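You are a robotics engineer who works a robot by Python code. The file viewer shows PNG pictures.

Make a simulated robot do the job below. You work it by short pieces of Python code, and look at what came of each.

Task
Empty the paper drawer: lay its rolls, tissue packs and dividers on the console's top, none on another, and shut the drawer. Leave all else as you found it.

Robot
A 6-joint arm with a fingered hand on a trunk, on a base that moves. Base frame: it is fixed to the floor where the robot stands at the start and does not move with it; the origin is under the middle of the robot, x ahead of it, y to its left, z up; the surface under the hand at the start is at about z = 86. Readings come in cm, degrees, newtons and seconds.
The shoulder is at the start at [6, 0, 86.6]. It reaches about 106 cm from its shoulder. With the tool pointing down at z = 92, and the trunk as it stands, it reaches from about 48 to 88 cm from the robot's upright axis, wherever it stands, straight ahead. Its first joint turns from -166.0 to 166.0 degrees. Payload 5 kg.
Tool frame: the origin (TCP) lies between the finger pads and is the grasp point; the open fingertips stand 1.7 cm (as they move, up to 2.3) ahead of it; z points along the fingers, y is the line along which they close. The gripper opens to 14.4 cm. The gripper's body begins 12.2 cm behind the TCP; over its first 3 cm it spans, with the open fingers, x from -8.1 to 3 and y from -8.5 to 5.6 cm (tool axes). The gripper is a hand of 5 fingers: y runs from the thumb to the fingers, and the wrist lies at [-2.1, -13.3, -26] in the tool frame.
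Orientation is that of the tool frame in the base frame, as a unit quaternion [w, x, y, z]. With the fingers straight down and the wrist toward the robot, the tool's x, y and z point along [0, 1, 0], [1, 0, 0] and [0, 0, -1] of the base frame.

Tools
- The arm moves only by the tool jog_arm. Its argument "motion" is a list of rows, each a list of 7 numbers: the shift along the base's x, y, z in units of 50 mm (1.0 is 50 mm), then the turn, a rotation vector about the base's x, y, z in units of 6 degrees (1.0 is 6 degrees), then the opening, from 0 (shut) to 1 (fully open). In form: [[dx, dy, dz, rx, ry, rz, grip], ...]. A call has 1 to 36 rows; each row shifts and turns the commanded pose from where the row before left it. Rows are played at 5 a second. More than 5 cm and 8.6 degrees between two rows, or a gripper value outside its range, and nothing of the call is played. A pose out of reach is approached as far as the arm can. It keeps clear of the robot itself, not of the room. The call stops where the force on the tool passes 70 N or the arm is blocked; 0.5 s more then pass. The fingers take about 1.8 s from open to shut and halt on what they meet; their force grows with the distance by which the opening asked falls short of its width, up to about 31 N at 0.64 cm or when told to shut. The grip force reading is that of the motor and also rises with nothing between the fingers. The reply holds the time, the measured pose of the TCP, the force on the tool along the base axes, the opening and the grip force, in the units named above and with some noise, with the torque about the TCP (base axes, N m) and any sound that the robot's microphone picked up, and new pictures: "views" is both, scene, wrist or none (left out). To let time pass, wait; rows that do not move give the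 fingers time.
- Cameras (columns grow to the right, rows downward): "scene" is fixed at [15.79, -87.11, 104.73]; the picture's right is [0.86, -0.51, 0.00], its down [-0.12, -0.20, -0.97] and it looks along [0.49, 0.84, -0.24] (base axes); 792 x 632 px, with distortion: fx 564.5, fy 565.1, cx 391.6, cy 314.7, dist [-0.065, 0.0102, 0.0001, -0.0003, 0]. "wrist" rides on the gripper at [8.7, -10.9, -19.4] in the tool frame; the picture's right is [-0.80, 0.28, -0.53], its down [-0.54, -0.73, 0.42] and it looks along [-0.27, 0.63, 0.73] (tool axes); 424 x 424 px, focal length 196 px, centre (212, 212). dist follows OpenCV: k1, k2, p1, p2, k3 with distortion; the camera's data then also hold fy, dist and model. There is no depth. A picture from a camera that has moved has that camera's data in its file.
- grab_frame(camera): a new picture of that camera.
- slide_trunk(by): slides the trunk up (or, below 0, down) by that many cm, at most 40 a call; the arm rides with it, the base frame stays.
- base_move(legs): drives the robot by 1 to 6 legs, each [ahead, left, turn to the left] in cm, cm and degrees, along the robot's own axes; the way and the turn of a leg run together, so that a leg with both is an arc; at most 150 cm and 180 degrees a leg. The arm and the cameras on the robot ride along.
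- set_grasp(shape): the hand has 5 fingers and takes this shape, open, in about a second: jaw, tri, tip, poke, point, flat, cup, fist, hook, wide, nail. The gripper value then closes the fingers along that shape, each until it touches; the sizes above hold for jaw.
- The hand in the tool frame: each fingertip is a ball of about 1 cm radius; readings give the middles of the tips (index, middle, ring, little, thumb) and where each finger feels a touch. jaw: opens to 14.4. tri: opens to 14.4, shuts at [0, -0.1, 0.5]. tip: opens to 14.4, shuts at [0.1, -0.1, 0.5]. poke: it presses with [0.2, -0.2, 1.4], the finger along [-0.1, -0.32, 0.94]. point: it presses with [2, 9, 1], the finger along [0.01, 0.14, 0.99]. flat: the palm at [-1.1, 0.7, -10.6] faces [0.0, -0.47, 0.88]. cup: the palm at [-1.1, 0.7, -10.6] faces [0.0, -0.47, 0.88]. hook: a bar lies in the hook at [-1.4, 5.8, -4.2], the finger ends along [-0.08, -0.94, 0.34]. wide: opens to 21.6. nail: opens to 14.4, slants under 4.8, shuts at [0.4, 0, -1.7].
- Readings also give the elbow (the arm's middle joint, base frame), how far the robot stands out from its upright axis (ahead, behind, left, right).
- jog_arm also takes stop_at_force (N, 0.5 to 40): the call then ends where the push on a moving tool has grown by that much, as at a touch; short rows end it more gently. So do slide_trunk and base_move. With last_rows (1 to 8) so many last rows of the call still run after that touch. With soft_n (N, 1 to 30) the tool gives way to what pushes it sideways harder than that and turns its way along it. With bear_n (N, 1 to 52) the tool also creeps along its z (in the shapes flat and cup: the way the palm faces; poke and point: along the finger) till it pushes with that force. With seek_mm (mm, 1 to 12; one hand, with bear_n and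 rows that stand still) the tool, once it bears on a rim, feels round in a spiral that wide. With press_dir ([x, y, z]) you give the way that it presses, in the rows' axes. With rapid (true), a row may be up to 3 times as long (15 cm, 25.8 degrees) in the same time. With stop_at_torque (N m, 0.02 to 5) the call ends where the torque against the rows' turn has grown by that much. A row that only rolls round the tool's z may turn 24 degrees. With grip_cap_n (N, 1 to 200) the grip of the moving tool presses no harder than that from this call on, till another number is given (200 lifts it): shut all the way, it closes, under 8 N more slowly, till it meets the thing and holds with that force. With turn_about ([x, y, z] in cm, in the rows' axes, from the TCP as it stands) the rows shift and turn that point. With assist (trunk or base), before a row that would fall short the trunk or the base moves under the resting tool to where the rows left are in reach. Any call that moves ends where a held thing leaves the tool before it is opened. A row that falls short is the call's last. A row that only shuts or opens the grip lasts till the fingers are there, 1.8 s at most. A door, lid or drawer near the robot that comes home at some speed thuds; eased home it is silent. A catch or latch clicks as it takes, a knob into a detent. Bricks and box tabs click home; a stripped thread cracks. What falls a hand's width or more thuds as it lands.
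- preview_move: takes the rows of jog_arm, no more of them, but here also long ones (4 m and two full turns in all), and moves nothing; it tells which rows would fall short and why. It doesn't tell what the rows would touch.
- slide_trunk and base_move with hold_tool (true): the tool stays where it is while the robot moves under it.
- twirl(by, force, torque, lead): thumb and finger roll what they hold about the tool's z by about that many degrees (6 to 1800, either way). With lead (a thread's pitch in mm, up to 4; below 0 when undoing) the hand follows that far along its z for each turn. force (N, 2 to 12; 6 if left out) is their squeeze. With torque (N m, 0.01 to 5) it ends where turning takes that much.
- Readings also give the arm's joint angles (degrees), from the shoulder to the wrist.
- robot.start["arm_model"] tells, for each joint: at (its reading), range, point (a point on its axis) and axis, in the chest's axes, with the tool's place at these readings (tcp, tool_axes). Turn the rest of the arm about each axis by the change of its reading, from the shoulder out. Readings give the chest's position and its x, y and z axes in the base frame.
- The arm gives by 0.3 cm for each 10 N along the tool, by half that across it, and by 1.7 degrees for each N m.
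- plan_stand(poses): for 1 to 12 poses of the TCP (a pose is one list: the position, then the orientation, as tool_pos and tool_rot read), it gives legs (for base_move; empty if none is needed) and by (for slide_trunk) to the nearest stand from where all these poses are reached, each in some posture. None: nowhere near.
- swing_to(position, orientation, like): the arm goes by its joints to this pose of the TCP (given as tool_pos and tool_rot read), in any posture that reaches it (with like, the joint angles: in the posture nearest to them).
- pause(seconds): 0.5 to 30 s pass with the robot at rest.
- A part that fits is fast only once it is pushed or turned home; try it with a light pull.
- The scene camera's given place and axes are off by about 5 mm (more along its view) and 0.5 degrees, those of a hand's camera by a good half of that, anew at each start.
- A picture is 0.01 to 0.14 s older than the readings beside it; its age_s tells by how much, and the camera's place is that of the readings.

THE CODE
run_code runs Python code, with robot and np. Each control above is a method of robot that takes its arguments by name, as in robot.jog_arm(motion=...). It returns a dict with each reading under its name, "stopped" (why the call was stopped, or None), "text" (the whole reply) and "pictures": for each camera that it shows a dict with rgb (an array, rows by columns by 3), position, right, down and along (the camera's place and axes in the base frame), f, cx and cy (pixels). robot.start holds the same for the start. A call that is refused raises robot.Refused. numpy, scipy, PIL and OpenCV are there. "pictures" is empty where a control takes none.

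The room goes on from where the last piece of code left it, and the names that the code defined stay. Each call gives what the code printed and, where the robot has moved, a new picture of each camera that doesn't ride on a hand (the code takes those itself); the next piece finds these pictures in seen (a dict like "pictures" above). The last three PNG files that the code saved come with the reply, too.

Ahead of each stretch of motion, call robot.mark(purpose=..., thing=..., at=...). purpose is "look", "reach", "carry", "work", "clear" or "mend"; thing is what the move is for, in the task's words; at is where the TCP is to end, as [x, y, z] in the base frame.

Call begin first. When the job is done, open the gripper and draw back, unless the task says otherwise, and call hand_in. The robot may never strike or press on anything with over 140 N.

Request:
begin()

```text
The code runs in /workdir/runs/start0.
clock: 0.0
tool_pos: [53.53, -6.0, 95.97]
tool_rot: [0.0, 0.707, 0.707, 0.0]
force: [-0.1, -0.6, 0.4]
torque: [0.0, -0.01, -0.02]
gripper_width: 14.35
grasp_force: 0.0
shape: jaw
fingertips: [[0.89, 8.09, 0.44], [-1.64, 8.19, 0.68], [-3.83, 8.32, 0.0], [-6.08, 8.05, -2.64], [0.0, -8.26, 0.23]]
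joint angles: [13.5, -16.2, 0.0, 111.1, -4.7, 57.7, -33.2]
elbow: [-0.09, 1.48, 121.86]
trunk travel left (down, up): [-27.5, 31.5]
robot x, y, heading: [0.36, -0.22, -0.1]
stands out: [64.3, 31.9, 31.9, 31.9]
chest position: [0.04, 0.07, 86.59]
chest axes: [[1.0, 0.0, -0.0004], [0.0, 1.0, -0.0003], [0.0004, 0.0003, 1.0]]
at 0 s; pictures: scene
```

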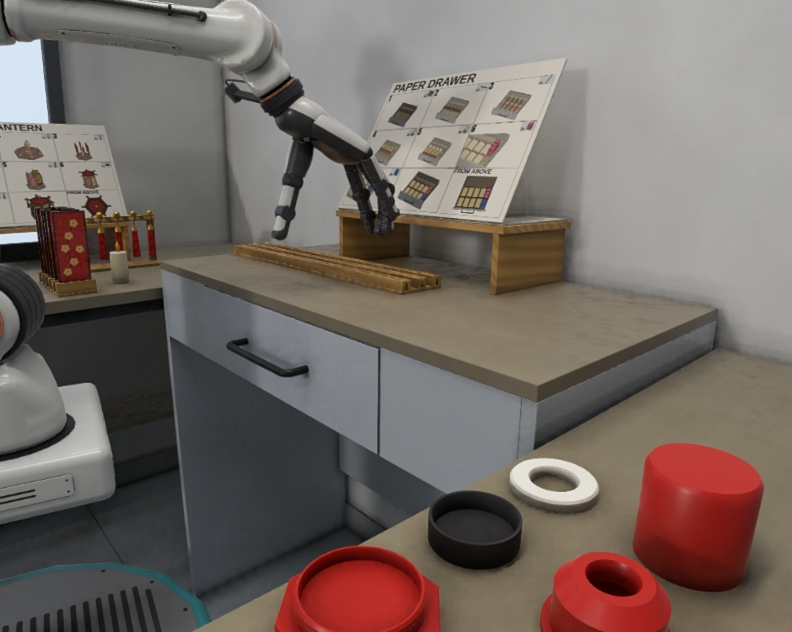

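```python
from PIL import Image
import cv2
print(robot.start.keys())
print(robot.start['arm_model'])
s=robot.grab_frame(camera='scene'); w=robot.grab_frame(camera='wrist')
print(s['text']); print(w['text'])
S0=s['pictures']['scene']; W0=w['pictures']['wrist']
for P in (S0,W0): print({k:v for k,v in P.items() if k!='rgb'})
Image.fromarray(S0['rgb']).resize((1584,1264),Image.LANCZOS).save('s.png')
Image.fromarray(W0['rgb']).resize((1060,1060),Image.LANCZOS).save('w.png')
Image.fromarray(S0['rgb'][40:320,220:600]).resize((1520,1120),Image.LANCZOS).save('p.png')
```

```text
dict_keys(['stopped', 'text', 'clock', 'tool_pos', 'tool_rot', 'force', 'torque', 'gripper_width', 'grasp_force', 'shape', 'fingertips', 'joint angles', 'elbow', 'trunk travel left (down, up)', 'robot x, y, heading', 'stands out', 'chest position', 'chest axes', 'pictures', 'arm_model'])
{'at': [13.47, -16.18, 0.0, 111.08, -4.75, 57.66, -33.2], 'range': [[-164.0, 164.0], [-84.0, 118.0], [0.0, 0.0], [2.0, 147.0], [-164.0, 164.0], [-164.0, 164.0], [-172.0, 172.0]], 'point': [[5.97, -0.02, -17.14], [5.97, -0.02, 0.03], [3.09, 0.66, 10.22], [0.02, 1.39, 35.09], [13.07, -1.74, 37.87], [40.1, -8.21, 35.5], [44.32, -8.21, 29.91]], 'axis': [[0.0004, 0.0003, -1.0], [0.2329, 0.9725, 0.0003], [0.0, 0.0, 0.0], [0.2329, 0.9725, 0.0003], [0.969, -0.232, -0.0851], [0.6797, 0.7247, -0.1137], [0.6021, 0.0002, -0.7984]], 'slides': [False, False, False, False, False, False, False], 'tcp': [53.44, -6.07, 9.48], 'tool_axes': [[-0.0001, 1.0, 0.0003], [1.0, 0.0001, 0.0004], [0.0004, 0.0003, -1.0]]}
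taken
taken
{'position': array([ 15.79, -87.11, 104.73]), 'right': array([ 0.8612, -0.5083,  0.    ]), 'down': array([-0.1203, -0.2038, -0.9716]), 'along': array([ 0.4938,  0.8367, -0.2367]), 'f': 564.5, 'cx': 391.6, 'cy': 314.7, 'fy': 565.1, 'dist': array([-0.065 ,  0.0102,  0.0001, -0.0003,  0.    ]), 'model': 'radial', 'age_s': 0.091}
{'position': array([ 42.68,   2.57, 115.32]), 'right': array([ 0.2839, -0.7968,  0.5334]), 'down': array([-0.7271, -0.5416, -0.4219]), 'along': array([ 0.625 , -0.2681, -0.7331]), 'f': 196.1, 'cx': 212.0, 'cy': 212.0, 'age_s': 0.018}
at 0 s; pictures: s.png, w.png, p.png
```

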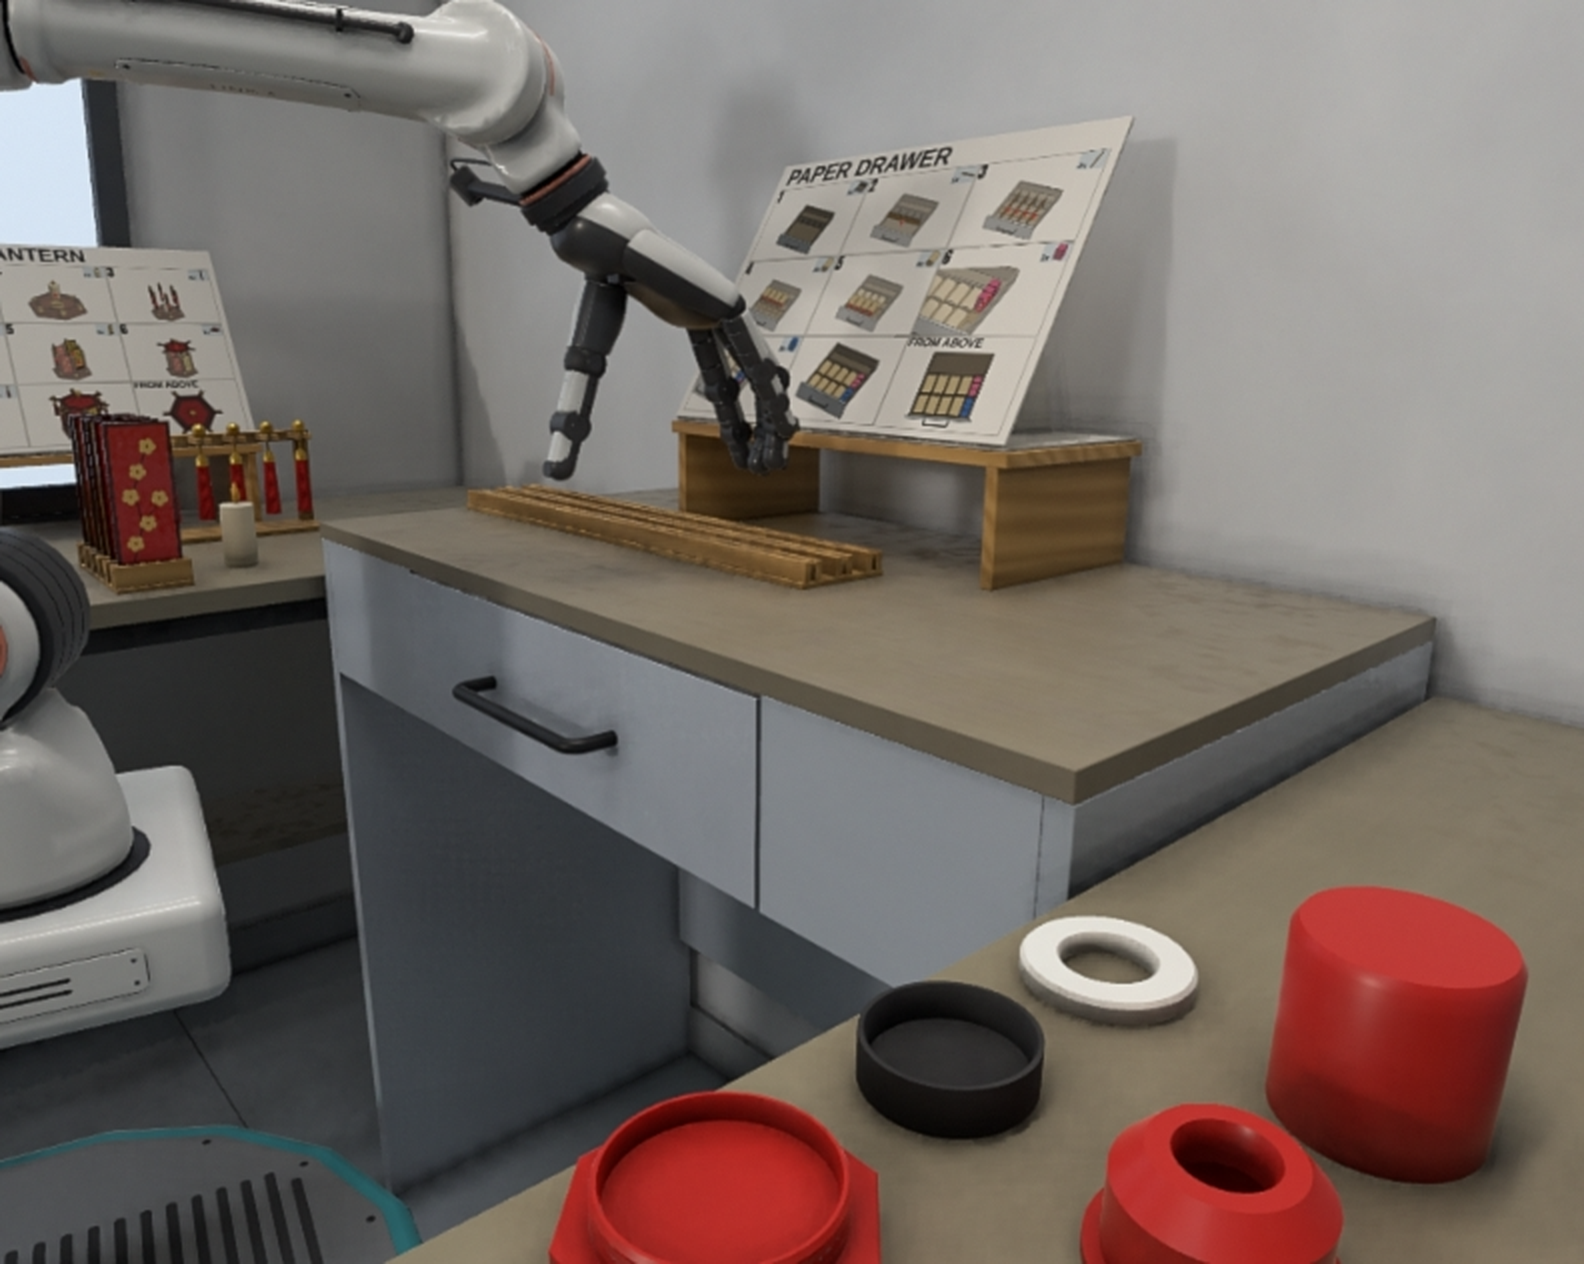

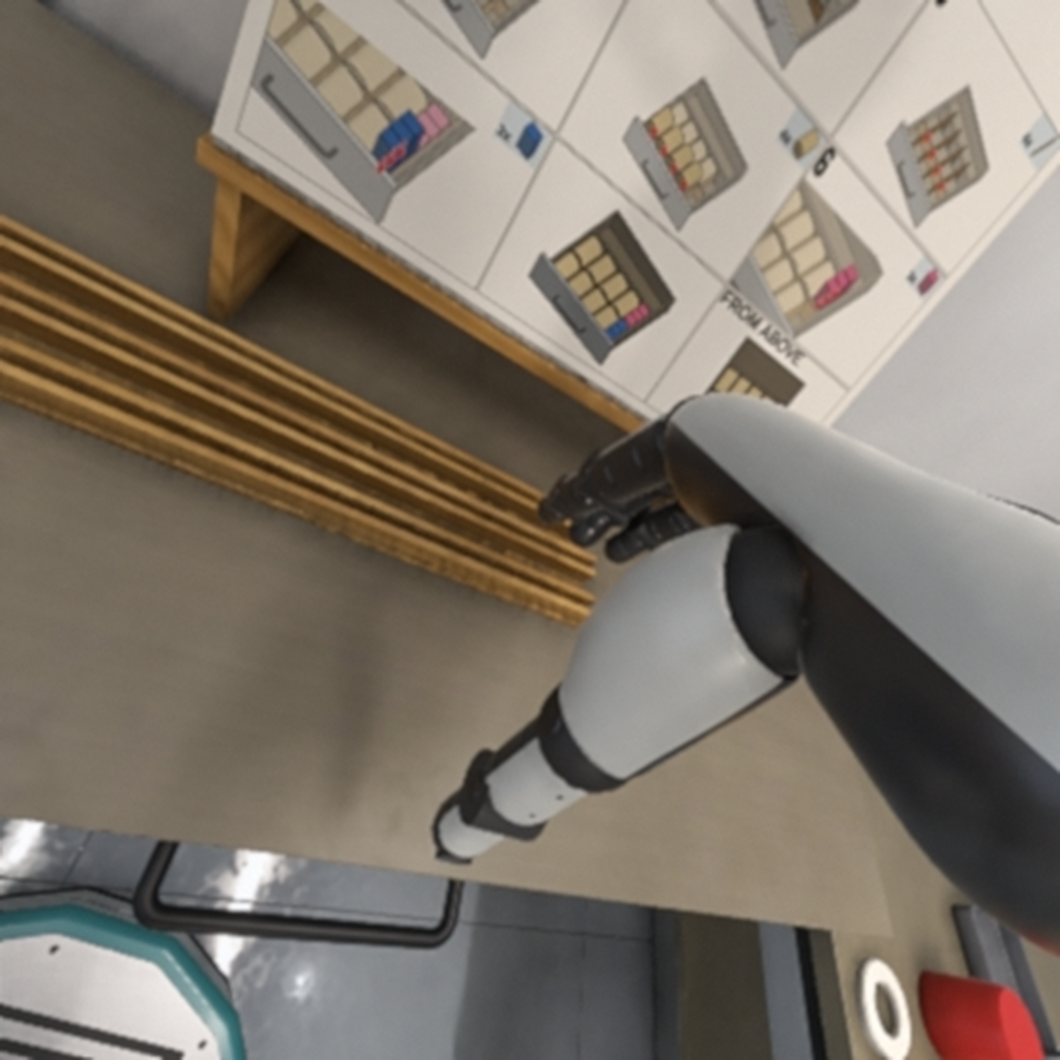

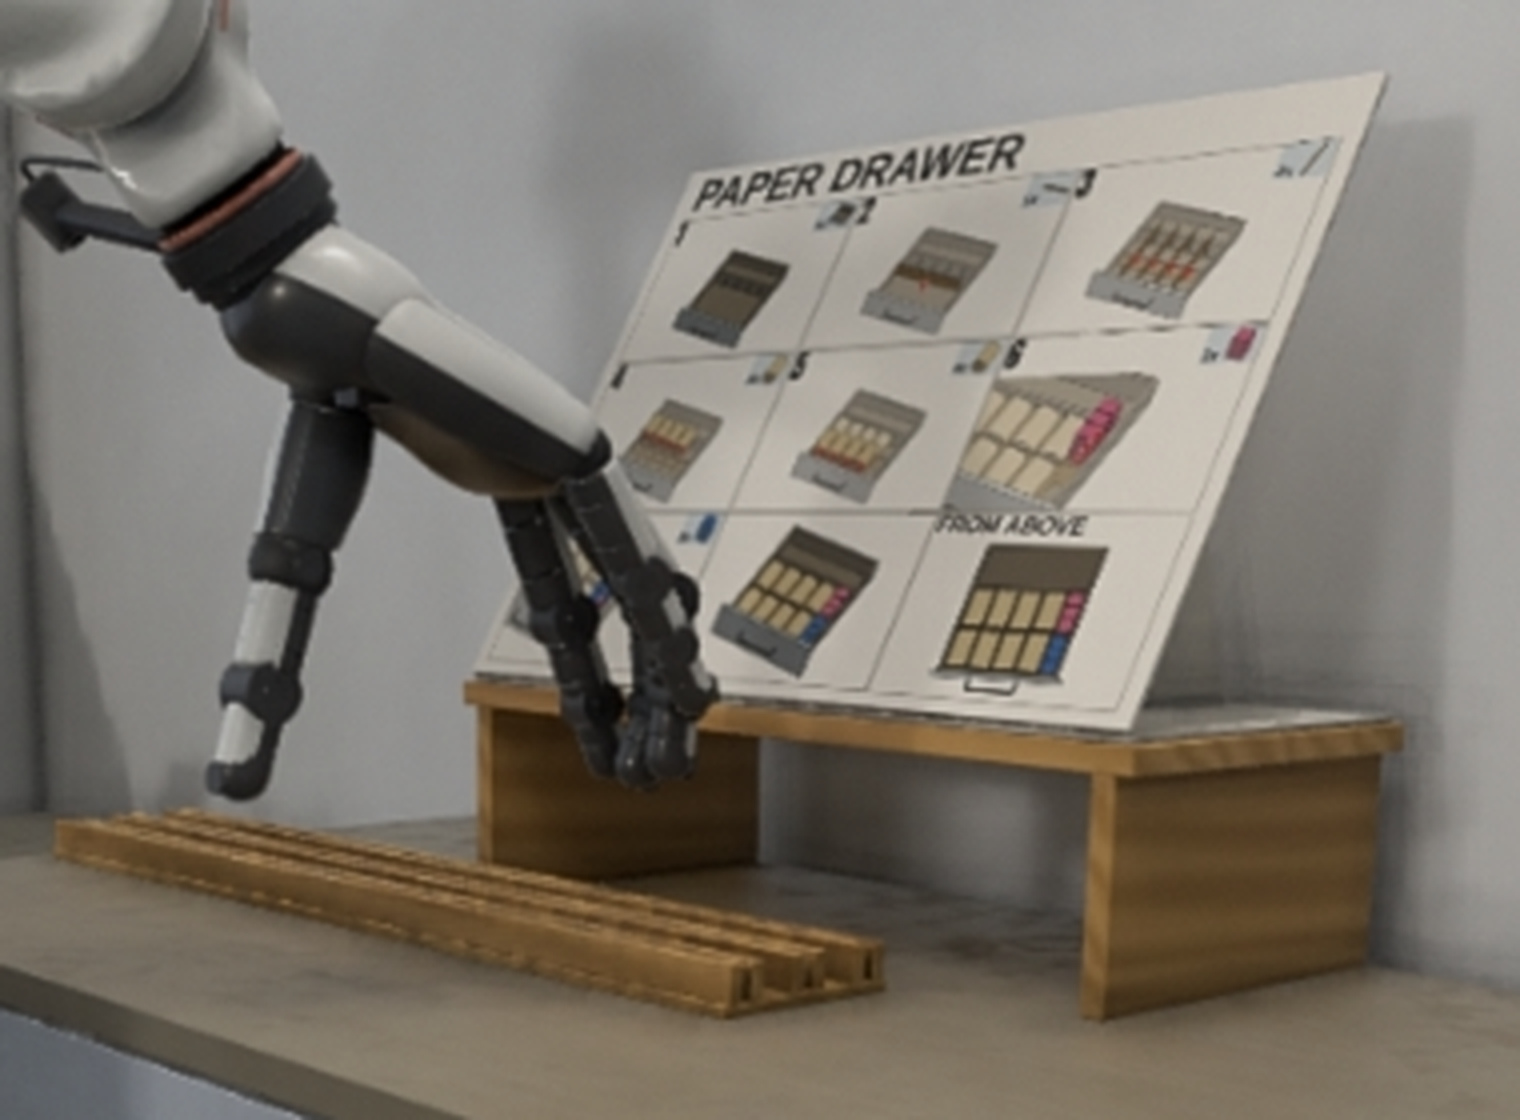

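```python
from scipy.spatial.transform import Rotation as R
np.set_printoptions(precision=2,suppress=True,linewidth=150)
def ray(P,u,v):
    K=np.array([[P['f'],0,P['cx']],[0,P.get('fy',P['f']),P['cy']],[0,0,1.]])
    if 'dist' in P:
        x,y=cv2.undistortPoints(np.array([[[u,v]]],float),K,np.array(P['dist']))[0,0]
    else:
        x,y=(u-P['cx'])/P['f'],(v-P['cy'])/P['f']
    d=np.array(P['along'])+x*np.array(P['right'])+y*np.array(P['down'])
    return np.array(P['position'],float),d/np.linalg.norm(d)
def onp(P,u,v,val,ax=2):
    o,d=ray(P,u,v); return o+d*(val-o[ax])/d[ax]
def proj(P,X):
    X=np.atleast_2d(np.array(X,float))-np.array(P['position'])
    c=np.stack([X@np.array(P['right']),X@np.array(P['down']),X@np.array(P['along'])],1)
    x=c[:,0]/c[:,2]; y=c[:,1]/c[:,2]
    if 'dist' in P:
        k1,k2,p1,p2,k3=P['dist']; r2=x*x+y*y; f=1+k1*r2+k2*r2**2+k3*r2**3
        x,y=x*f+2*p1*x*y+p2*(r2+2*x*x), y*f+p1*(r2+2*y*y)+2*p2*x*y
    return np.stack([P['f']*x+P['cx'],P.get('fy',P['f'])*y+P['cy']],1)
def tri(*obs):
    A=np.zeros((3,3));b=np.zeros(3);rs=[]
    for P,u,v in obs:
        o,d=ray(P,u,v);M=np.eye(3)-np.outer(d,d);A+=M;b+=M@o;rs.append((o,M))
    X=np.linalg.solve(A,b)
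    return X,[round(float(np.linalg.norm(M@(X-o))),2) for o,M in rs]
def crop(P,box,sc,name):
    x0,y0,x1,y1=box
    Image.fromarray(P['rgb'][y0:y1,x0:x1]).resize((int((x1-x0)*sc),int((y1-y0)*sc)),Image.BICUBIC).save(name)
for n,(u,v) in dict(FR=(1076,770),FL=(321,527),BR=(1436,617),rackFR=(806,589),rackBR=(882,574),rackFL=(469,510),standFR=(985,590),standFR2=(993,590),standBR=(1126,564),standFL=(682,513)).items():
    print(n,onp(S0,u/2-.25,v/2-.25,86))
for n,(u,v) in dict(e1=(0,815),e2=(888,935),r1=(0,395),r2=(580,628),st=(222,318)).items():
    print(n,onp(W0,u/2.5,v/2.5,86))
print(tri((S0,461/2,692/2),(W0,145/2.5,915/2.5)))
print(tri((S0,568/2,746/2),(W0,445/2.5,938/2.5)))
print(tri((S0,1076/2,770/2),(W0,888/2.5,935/2.5)))
print(tri((S0,678/2,421/2),(W0,200/2.5,137/2.5)))
```

```text
FR [ 52.59 -51.57  86.  ]
FL [34.62 48.52 86.  ]
BR [ 99.24 -42.32  86.  ]
rackFR [63.67 -9.6  86.  ]
rackBR [72.87 -7.42 86.  ]
rackFL [53.13 53.81 86.  ]
standFR [ 76.15 -17.39  86.  ]
standFR2 [ 76.72 -17.73  86.  ]
standBR [ 95.4  -14.81  86.  ]
standFL [74.78 37.26 86.  ]
e1 [40.71  7.82 86.  ]
e2 [ 52.49 -52.39  86.  ]
r1 [55.41 20.81 86.  ]
r2 [ 62.22 -15.01  86.  ]
st [67.87 18.02 86.  ]
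(array([38.03,  1.  , 78.27]), [0.45, 0.45])
(array([ 41.22, -15.51,  78.29]), [0.56, 0.56])
(array([ 52.36, -51.9 ,  86.19]), [0.08, 0.08])
(array([65.71, 18.5 , 98.21]), [0.03, 0.03])
at 0 s; pictures: none, as the robot has not moved
```

```python
TH=np.radians(11.0)
Rc=R.from_euler('z',TH).as_matrix()   # console->base
def c2b(p): return np.array(p,float)@Rc.T
def b2c(p): return np.array(p,float)@Rc
def sc(u,v,z=86,k=2,P=None): return b2c(onp(P or S0,u/k-(.5-.5/k),v/k-(.5-.5/k),z))
for n,(u,v) in dict(FR=(1076,770),FL=(321,527),BR=(1436,617),rackFR=(806,589),rackBR=(882,574),rackFL=(469,510),standFR=(985,590),standBR=(1126,564),standFL=(682,513)).items(): print(n,sc(u,v))
def ona(P,u,v,val,ax=0):
    o,d=ray(P,u,v);o=b2c(o);d=b2c(d);return o+d*(val-o[ax])/d[ax]
for n,(u,v) in dict(drTR=(759,697),drBR=(757,910),drTL=(410,573),apronL=(340,674),topedge=(1075,803),postR=(612,738),postL=(490,683)).items(): print(n,ona(S0,u/2,v/2,41.8))
print('handle',b2c([38.03,1,78.27]),b2c([41.22,-15.51,78.29]))
for z in (76,78,80): print('rtable',z,sc(385,1264,z),sc(1070,900,z),sc(1430,698,z),'ltable',sc(90,630,z),sc(325,577,z))
for z in (50,55,58,60,62,65): print('box',z,onp(S0,185/2,768/2,z),onp(S0,222/2,900/2,z))
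print('leg',sc(385,1195,0),sc(690,1055,0))
AM=robot.start['arm_model']
IDX=[0,1,3,4,5,6]
at=np.array(AM['at'])[IDX];pts=np.array(AM['point'])[IDX];axs=np.array(AM['axis'])[IDX];axs/=np.linalg.norm(axs,axis=1)[:,None]
rng=np.array(AM['range'])[IDX]
T0p=np.array(AM['tcp']);T0R=np.array(AM['tool_axes']).T
def fk(q,full=False):
    Rm=np.eye(3);t=np.zeros(3);P=[];A=[]
    for i in range(6):
        P.append(Rm@pts[i]+t);A.append(Rm@axs[i])
        Ri=cv2.Rodrigues(axs[i]*np.radians(q[i]-at[i]))[0]
        t=t+Rm@(pts[i]-Ri@pts[i]);Rm=Rm@Ri
    p=Rm@T0p+t;Rt=Rm@T0R
    return (p,Rt,np.array(P),np.array(A)) if full else (p,Rt)
def ik(p,Rt,q0,it=60):
    q=np.array(q0,float)
    for _ in range(it):
        pp,RR,P,A=fk(q,True)
        e=np.r_[p-pp,30*cv2.Rodrigues(Rt@RR.T)[0].ravel()]
        if np.linalg.norm(e)<0.02: break
        J=np.r_[np.cross(A,pp-P).T,30*A.T]
        dq=np.degrees(J.T@np.linalg.solve(J@J.T+1.0*np.eye(6),e))
        dq*=min(1,15/np.abs(dq).max())
        q=np.clip(q+dq,rng[:,0],rng[:,1])
    return q,np.linalg.norm(e)
def Rtool(yaw=0,pitch=0,roll=0):
    # console frame; yaw about z (0: fingers' side away from robot), pitch>0 swings tool z from down toward +a, roll about tool y
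    R0=np.array([[0,1,0],[1,0,0],[0,0,-1.]]).T
    return R.from_euler('z',yaw,degrees=True).as_matrix()@R.from_euler('y',-pitch,degrees=True).as_matrix()@R0@R.from_euler('y',roll,degrees=True).as_matrix()
for sh in (86.6,100,112):
  for z in (78,92):
    for yaw in (0,90,-90):
        ok=[]
        for x in range(24,110,2):
            q,e=ik(np.array([x,0,z-sh]),Rtool(yaw),at)
            if e<0.1: ok.append(x)
        print(sh,z,yaw,(ok[0],ok[-1]) if ok else None)
```

```text
FR [ 41.79 -60.65  86.  ]
FL [43.24 41.02 86.  ]
BR [ 89.34 -60.48  86.  ]
rackFR [ 60.67 -21.57  86.  ]
rackBR [ 70.12 -21.19  86.  ]
rackFL [62.43 42.68 86.  ]
standFR [ 71.43 -31.6   86.  ]
standBR [ 90.82 -32.74  86.  ]
standFL [80.52 22.31 86.  ]
drTR [ 41.8  -37.85  84.28]
drBR [ 41.8  -37.53  69.76]
drTL [41.8  13.34 84.73]
apronL [41.8  35.04 70.11]
topedge [ 41.8  -60.75  84.35]
postR [ 41.8  -21.02  77.24]
postL [41.8  -1.88 77.23]
handle [37.52 -6.27 78.27] [ 37.5  -23.09  78.29]
rtable 76 [  9.04 -57.33  76.  ] [ 47.57 -57.1   76.  ] [102.82 -56.74  76.  ] ltable [19.92 50.36 76.  ] [50.78 63.29 76.  ]
rtable 78 [  8.34 -59.5   78.  ] [ 44.18 -59.29  78.  ] [ 95.58 -58.95  78.  ] ltable [18.46 40.7  78.  ] [47.17 52.73 78.  ]
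rtable 80 [  7.63 -61.67  80.  ] [ 40.79 -61.47  80.  ] [ 88.35 -61.16  80.  ] ltable [16.99 31.03 80.  ] [43.55 42.16 80.  ]
box 50 [17.91 78.82 50.  ] [19.03 33.53 50.  ]
box 55 [17.72 63.66 55.  ] [18.74 22.51 55.  ]
box 58 [17.6  54.56 58.  ] [18.56 15.9  58.  ]
box 60 [17.52 48.5  60.  ] [18.44 11.49 60.  ]
box 62 [17.45 42.44 62.  ] [18.32  7.08 62.  ]
box 65 [17.33 33.34 65.  ] [18.14  0.47 65.  ]
leg [40.73 36.47 -0.  ] [89.16 35.19  0.  ]
86.6 78 0 (44, 94)
86.6 78 90 (24, 76)
86.6 78 -90 (30, 80)
86.6 92 0 (24, 88)
86.6 92 90 (24, 72)
86.6 92 -90 (24, 76)
100 78 0 (50, 96)
100 78 90 (32, 78)
100 78 -90 (36, 82)
100 92 0 (44, 94)
100 92 90 (24, 76)
100 92 -90 (28, 80)
112 78 0 (48, 94)
112 78 90 (36, 78)
112 78 -90 (34, 82)
112 92 0 (50, 94)
112 92 90 (30, 78)
112 92 -90 (34, 82)
at 0 s; pictures: none, as the robot has not moved
```

```python
def quat(Rm):
    x,y,z,w=R.from_matrix(Rm).as_quat(); return [float(w),float(x),float(y),float(z)]
def q2R(q): return R.from_quat([q[1],q[2],q[3],q[0]]).as_matrix()
def pose(pc,Rt): return [float(v) for v in c2b(pc)]+quat(Rc@Rt)
for pit in (35,45):
  for pull in (28,35):
    r=robot.plan_stand(poses=[pose([37.5-d,-14.7,78.3],Rtool(0,pit)) for d in np.linspace(0,pull,4)])
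    print(pit,pull,r['text'] if isinstance(r,dict) else r)
for sh in (60,66,72,78,86.6):
  for pit in (35,45):
    ok=[];q=at.copy()
    for x in range(100,24,-2):
        q2,e=ik(np.array([x,0,78.3-sh]),Rtool(0,pit),q,150)
        if e<0.1: ok.append(x);q=q2
    print(sh,pit,(ok[0],ok[-1]),q)
```

```text
35 28 legs: [[0.0, 7.5, 0.0]]
by: 30.0
35 35 legs: [[0.0, 7.5, 0.0]]
by: 30.0
45 28 legs: [[-7.5, 0.0, 0.0]]
by: 30.0
45 35 legs: [[0.0, 7.5, 0.0]]
by: 30.0
60 35 (100, 32) [  84.17  -77.46  143.16   34.29  112.69 -102.07]
60 45 (100, 46) [  9.78 -59.27 146.63  38.13  16.71 -47.01]
66 35 (100, 48) [  7.4  -50.66 145.43  23.6   17.45 -33.86]
66 45 (100, 56) [  5.36 -36.27 145.19 -22.56 -13.94  28.29]
72 35 (100, 54) [   5.37  -35.57  146.66  118.83    6.82 -124.06]
72 45 (100, 60) [  4.59 -23.27 145.86  -3.48 -28.87  16.5 ]
78 35 (100, 92) [   2.     31.06   84.78  163.95    9.27 -169.36]
78 45 (100, 62) [  4.27 -12.03 146.91   4.13 -43.03  16.15]
86.6 35 (100, 62) [  4.    -2.76 145.31   3.71 -40.24  14.62]
86.6 45 (100, 64) [  4.     5.49 146.04  12.05 -62.74  19.3 ]
at 0 s; pictures: scene
```

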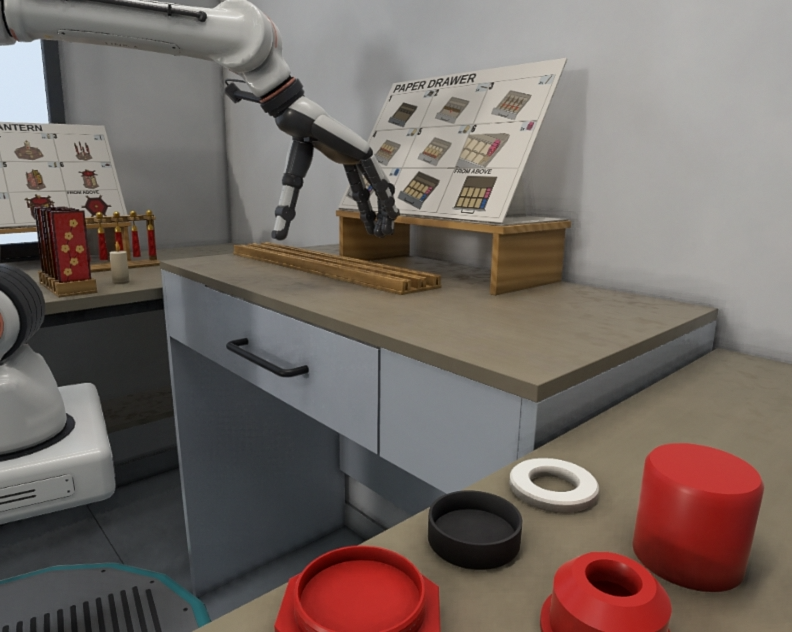

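```python
for (ba,bb,sh,pit) in [(-42,-10,62,36),(-45,-10,66,36),(-42,-4,66,36),(-50,-4,72,36),(-45,-4,62,40)]:
    print(ba,bb,sh,pit);q=at.copy()
    for d in range(0,37,6):
        q,e=ik(np.array([37.5-d-ba,-14.7-bb,78.3-sh]),Rtool(0,pit),q,150)
        p,Rt,P,A=fk(q,True)
        print('  ',d,q,round(e,2),'elbow',P[2]+[ba,bb,sh])
```

```text
-42 -10 62 36
   0 [  8.14   5.18  97.79  59.    10.21 -66.25] 0.01 elbow [-29.03 -11.03  96.91]
   6 [  9.31  -4.3  108.26  67.27  10.94 -75.26] 0.01 elbow [-34.81 -10.23  97.6 ]
   12 [ 10.85 -13.89 117.43  67.03  12.73 -76.3 ] 0.0 elbow [-40.66  -9.15  97.31]
   18 [ 12.99 -23.87 125.52  61.36  15.8  -72.55] 0.0 elbow [-46.51  -7.62  95.96]
   24 [ 16.15 -34.38 132.51  53.66  20.9  -67.77] 0.01 elbow [-52.13  -5.37  93.43]
   30 [ 21.26 -45.39 138.25  46.99  29.2  -65.6 ] 0.0 elbow [-56.95  -1.9   89.65]
   36 [ 30.65 -56.5  142.59  43.37  42.75 -69.18] 0.0 elbow [-59.56   3.91  84.81]
-45 -10 66 36
   0 [  7.67  11.    96.34  89.14   8.46 -95.66] 0.01 elbow [-28.55 -11.44 100.01]
   6 [   8.68    1.66  107.51  100.84    9.84 -108.49] 0.01 elbow [-34.17 -10.78 101.28]
   12 [  10.02   -7.76  117.4   100.98   11.38 -109.86] 0.01 elbow [-39.93  -9.87 101.61]
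   18 [  11.82  -17.58  126.25   93.22   13.12 -103.46] 0.01 elbow [-45.86  -8.61 100.93]
   24 [ 14.4  -28.07 134.1   79.85  15.98 -92.01] 0.0 elbow [-51.82  -6.75  99.08]
   30 [ 18.37 -39.39 140.87  65.13  21.54 -80.58] 0.0 elbow [-57.48  -3.91  95.84]
   36 [ 25.16 -51.47 146.37  53.7   31.81 -74.83] 0.0 elbow [-61.88   0.7   91.12]
-42 -4 66 36
   0 [  15.09    8.22   99.79   87.46   16.65 -100.41] 0.0 elbow [-27.42  -6.36 100.48]
   6 [  17.15   -0.84  110.28   90.96   19.   -105.94] 0.02 elbow [-32.81  -5.03 101.46]
   12 [  19.83   -9.98  119.54   88.95   21.94 -106.32] 0.01 elbow [-38.19  -3.26 101.55]
   18 [  23.47  -19.41  127.73   83.13   25.88 -103.47] 0.01 elbow [-43.44  -0.82 100.69]
   24 [ 28.6  -29.21 134.86  74.97  31.79 -99.4 ] 0.01 elbow [-48.2    2.6   98.81]
   30 [ 36.21 -39.24 140.79  66.17  41.16 -96.7 ] 0.01 elbow [-51.66   7.4   95.9 ]
   36 [ 48.14 -48.78 145.28  57.98  56.2  -98.35] 0.0 elbow [-52.08  13.86  92.28]
-50 -4 72 36
   0 [  13.     22.9    88.85  105.03   15.16 -117.  ] 0.02 elbow [-27.12  -7.94 103.1 ]
   6 [  14.5    13.9   101.28  113.75   18.24 -128.21] 0.0 elbow [-32.14  -7.11 105.43]
   12 [  16.4     5.15  112.25  115.76   21.21 -132.74] 0.02 elbow [-37.26  -6.03 106.91]
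   18 [  18.85   -3.69  122.09  113.25   23.97 -132.76] 0.01 elbow [-42.51  -4.56 107.58]
   24 [  22.12  -12.89  130.99  107.08   26.81 -129.31] 0.01 elbow [-47.82  -2.5  107.38]
   30 [  26.67  -22.68  138.97   97.34   30.55 -122.95] 0.02 elbow [-53.01   0.47 106.17]
   36 [  33.32  -33.13  145.89   84.82   36.86 -115.4 ] 0.0 elbow [-57.46   4.79 103.79]
-45 -4 62 40
   0 [  14.46   10.87   93.48   89.52   16.3  -101.17] 0.0 elbow [-28.87  -6.66  96.04]
   6 [  16.35    1.66  104.47   94.34   18.61 -107.87] 0.02 elbow [-34.31  -5.42  97.28]
   12 [  18.78   -7.47  114.07   93.26   21.37 -108.9 ] 0.02 elbow [-39.73  -3.8   97.61]
   18 [  22.03  -16.77  122.52   88.16   24.86 -106.3 ] 0.01 elbow [-45.03  -1.61  97.03]
   24 [  26.54  -26.34  129.88   80.42   29.89 -101.85] 0.01 elbow [-49.95   1.41  95.46]
   30 [ 33.11 -36.11 136.07  71.65  37.77 -97.88] 0.01 elbow [-53.86   5.63  92.91]
   36 [ 43.24 -45.61 140.92  63.37  50.44 -97.13] 0.0 elbow [-55.46  11.41  89.57]
at 0 s; pictures: none, as the robot has not moved
```

```python
def show(r,keys=('stopped','tool_pos','force','torque','gripper_width','grasp_force','joint angles')):
    global last
    last=r
    print('stopped:',r.get('stopped'),'| tcp(c)',b2c(r['tool_pos']),'F(c)',b2c(r['force']),'T',b2c(r['torque']),'w',r['gripper_width'],'gf',r['grasp_force'],'q',r['joint angles'])
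def leg_to(r,a,b,head):
    x,y=r['chest position'][:2]; ax=r['chest axes'][0]; h=np.arctan2(ax[1],ax[0])
    t=c2b([a,b,0])[:2]-[x,y]; dth=TH+np.radians(head)-h
    m=h+dth/2; v=np.array([[np.cos(m),np.sin(m)],[-np.sin(m),np.cos(m)]])@t/np.sinc(dth/2/np.pi)
    return [float(v[0]),float(v[1]),float(np.degrees(dth))]
L=leg_to(robot.start,-42,-4,0);print(L)
robot.mark(purpose='reach',thing='handle of the paper drawer',at=[float(v) for v in c2b([37.5,-14.7,78.3])])
r=robot.base_move(legs=[L]);print(r['text']);show(r)
W1=robot.grab_frame(camera='wrist')['pictures']['wrist']
crop(W1,(0,0,424,424),2.5,'w.png')
```

```text
[-41.53353934780118, -8.085361916284208, 11.0]
clock: 2.6
tool_pos: [13.44, -7.48, 96.05]
tool_rot: [0.0, 0.633, 0.774, 0.0]
force: [-0.2, -0.5, -0.2]
torque: [-0.04, 0.03, 0.03]
gripper_width: 14.35
grasp_force: 0.0
shape: jaw
fingertips: [[0.89, 8.09, 0.44], [-1.64, 8.19, 0.68], [-3.83, 8.32, 0.0], [-6.08, 8.05, -2.64], [0.0, -8.26, 0.23]]
joint angles: [13.4, -16.2, 0.0, 111.1, -4.8, 57.6, -33.1]
elbow: [-40.61, -10.7, 121.71]
trunk travel left (down, up): [-27.5, 31.5]
robot x, y, heading: [-40.32, -12.25, 11.2]
stands out: [64.3, 31.9, 31.9, 31.9]
chest position: [-40.26, -12.02, 86.5]
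chest axes: [[0.9805, 0.1967, -0.0006], [-0.1967, 0.9805, -0.0003], [0.0005, 0.0004, 1.0]]
stopped: None | tcp(c) [11.77 -9.91 96.05] F(c) [-0.29 -0.45 -0.2 ] T [-0.03  0.04  0.03] w 14.35 gf 0.0 q [13.4, -16.2, 0.0, 111.1, -4.8, 57.6, -33.1]
at 3 s; pictures: scene, w.png
```

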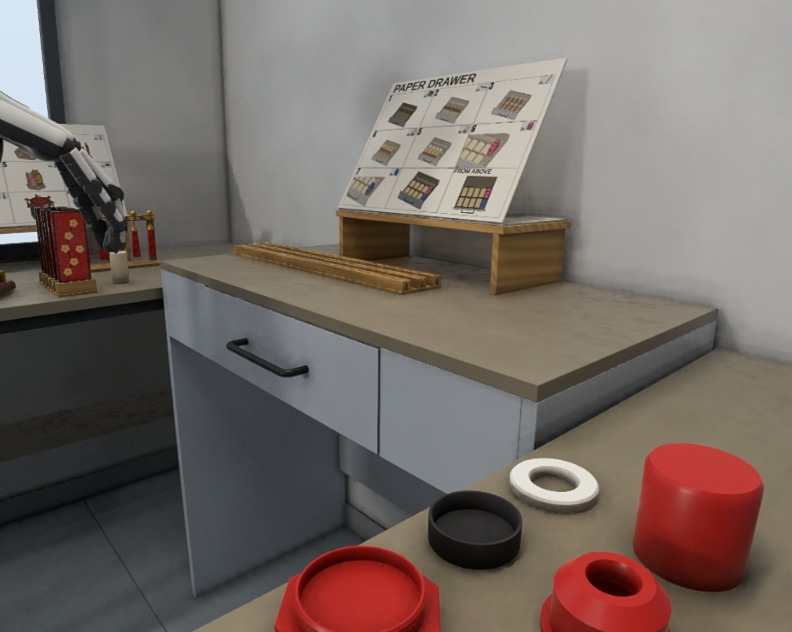

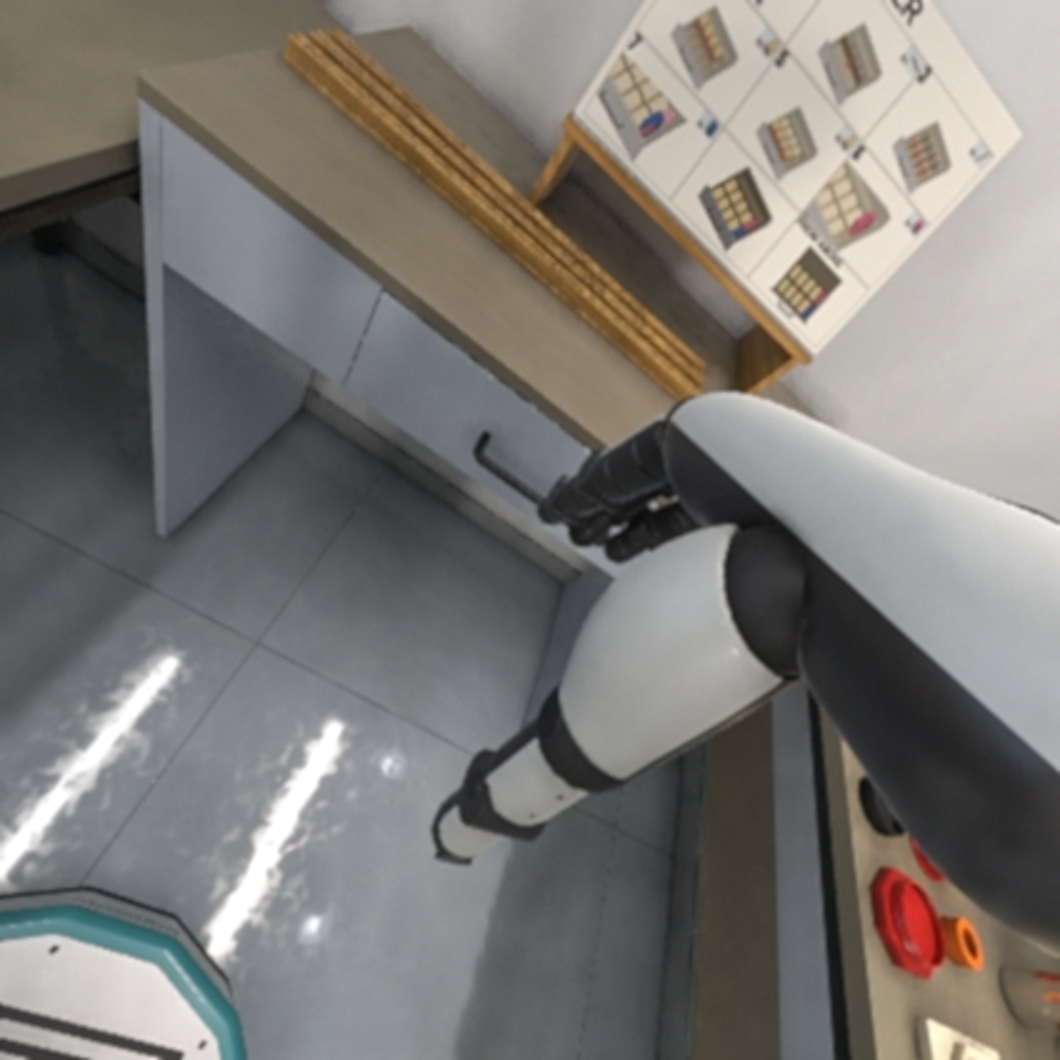

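```python
S1=seen['scene']
def T(*obs):
    X,e=tri(*obs);return b2c(X),e
def w_(P,u,v,k=2.5): return (P,(u+.5)/k-.5,(v+.5)/k-.5)
def s_(P,u,v,k=2): return (P,(u+.5)/k-.5,(v+.5)/k-.5)
print('handleL',T(w_(W0,145,915),w_(W1,479,455),s_(S0,461,692)),T(w_(W0,145,915),w_(W1,479,455)))
print('FL',T(w_(W1,138,75),s_(S0,321,527)))
print('drTL',T(w_(W1,383,290),s_(S0,410,573)))
print('standTL',T(w_(W0,200,137),w_(W1,566,118),s_(S0,672,421)))
print('standleg',T(w_(W0,222,318),w_(W1,535,207)))
print('rackFL',T(w_(W1,285,58),s_(S0,469,510)))
print('rackFR',T(w_(W0,580,628),s_(S0,806,589)))
print('posterTR',T(w_(W1,1023,133),s_(S0,1134,117)))
print('posterBR',T(w_(W1,813,357),s_(S0,1005,444)))
for n,(u,v) in dict(FL=(138,75),BL=(410,28),e=(600,445),rackFL=(285,58),rackF=(680,402),rackBR=(704,385),legL=(535,207)).items(): print(n,b2c(onp(*w_(W1,u,v),86)))
crop(S1,(200,220,600,400),4,'s.png')
```

```text
handleL (array([37.41, -6.22, 78.06]), [0.56, 0.31, 0.45]) (array([37.83, -6.38, 77.19]), [0.07, 0.07])
FL (array([39.59, 30.71, 87.36]), [0.18, 0.18])
drTL (array([39.9 ,  9.34, 85.38]), [0.25, 0.25])
standTL (array([67.7 ,  5.96, 97.87]), [0.6, 0.78, 0.43])
standleg (array([68.58,  4.24, 87.61]), [0.01, 0.01])
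rackFL (array([55.95, 29.61, 87.64]), [0.27, 0.27])
rackFR (array([ 57.35, -25.45,  87.22]), [0.25, 0.25])
posterTR (array([ 83.52, -35.37, 123.44]), [0.2, 0.2])
posterBR (array([ 68.29, -35.29,  97.85]), [0.41, 0.41])
FL [41.18 32.13 86.  ]
BL [88.41 32.01 86.  ]
e [ 40.38 -15.31  86.  ]
rackFL [58.62 31.22 86.  ]
rackF [ 58.17 -24.3   86.  ]
rackBR [ 66.52 -27.94  86.  ]
legL [72.56  4.57 86.  ]
at 3 s; pictures: s.png
```

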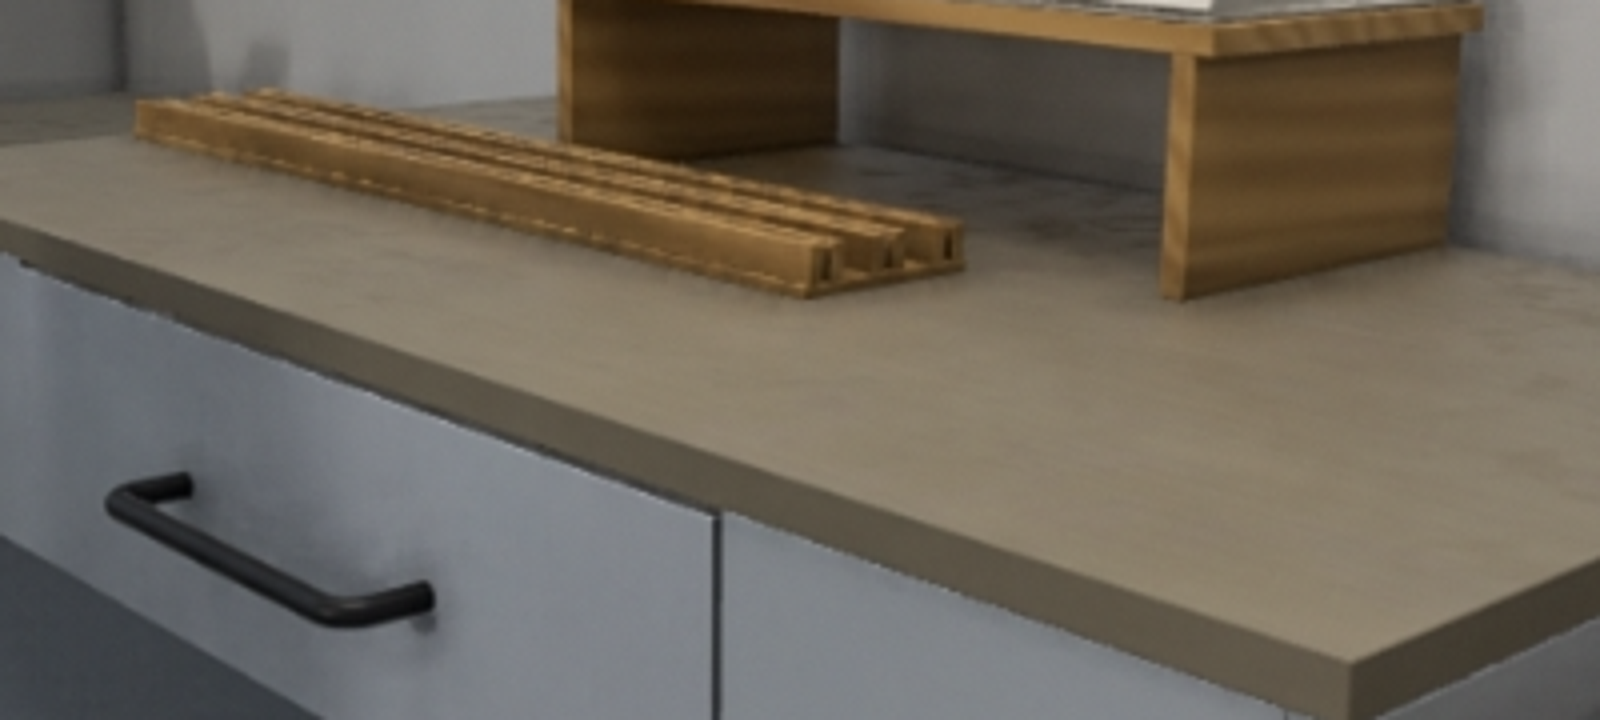

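```python
from PIL import ImageDraw
def gcrop(P,box,sc,name=None,step=10,marks=None,gain=1.0):
    x0,y0,x1,y1=box
    a=P['rgb'][y0:y1,x0:x1].astype(float)
    if gain!=1: a=255*(a/255)**(1/gain)
    im=Image.fromarray(a.clip(0,255).astype(np.uint8)).resize((int((x1-x0)*sc),int((y1-y0)*sc)),Image.BICUBIC)
    d=ImageDraw.Draw(im)
    if step:
        for x in range((x0//step+1)*step,x1,step):
            X=(x-x0+.5)*sc;d.line([(X,0),(X,8)],fill=(255,255,0));d.text((X-8,9),str(x),fill=(255,255,0))
        for y in range((y0//step+1)*step,y1,step):
            Y=(y-y0+.5)*sc;d.line([(0,Y),(8,Y)],fill=(255,255,0));d.text((10,Y-5),str(y),fill=(255,255,0))
    if marks is not None:
        for u,v in marks:
            X,Y=(u-x0+.5)*sc,(v-y0+.5)*sc;d.line([(X-5,Y),(X+5,Y)],fill=(0,255,0));d.line([(X,Y-5),(X,Y+5)],fill=(0,255,0))
    if name: im.save(name)
    return im
gcrop(W1,(40,0,340,230),5,'a.png',20)
gcrop(W0,(0,280,400,424),4,'b.png',20,gain=1.4)
gcrop(S1,(150,190,450,470),5,'c.png',20)
```

```text
at 3 s; pictures: a.png, b.png, c.png
```

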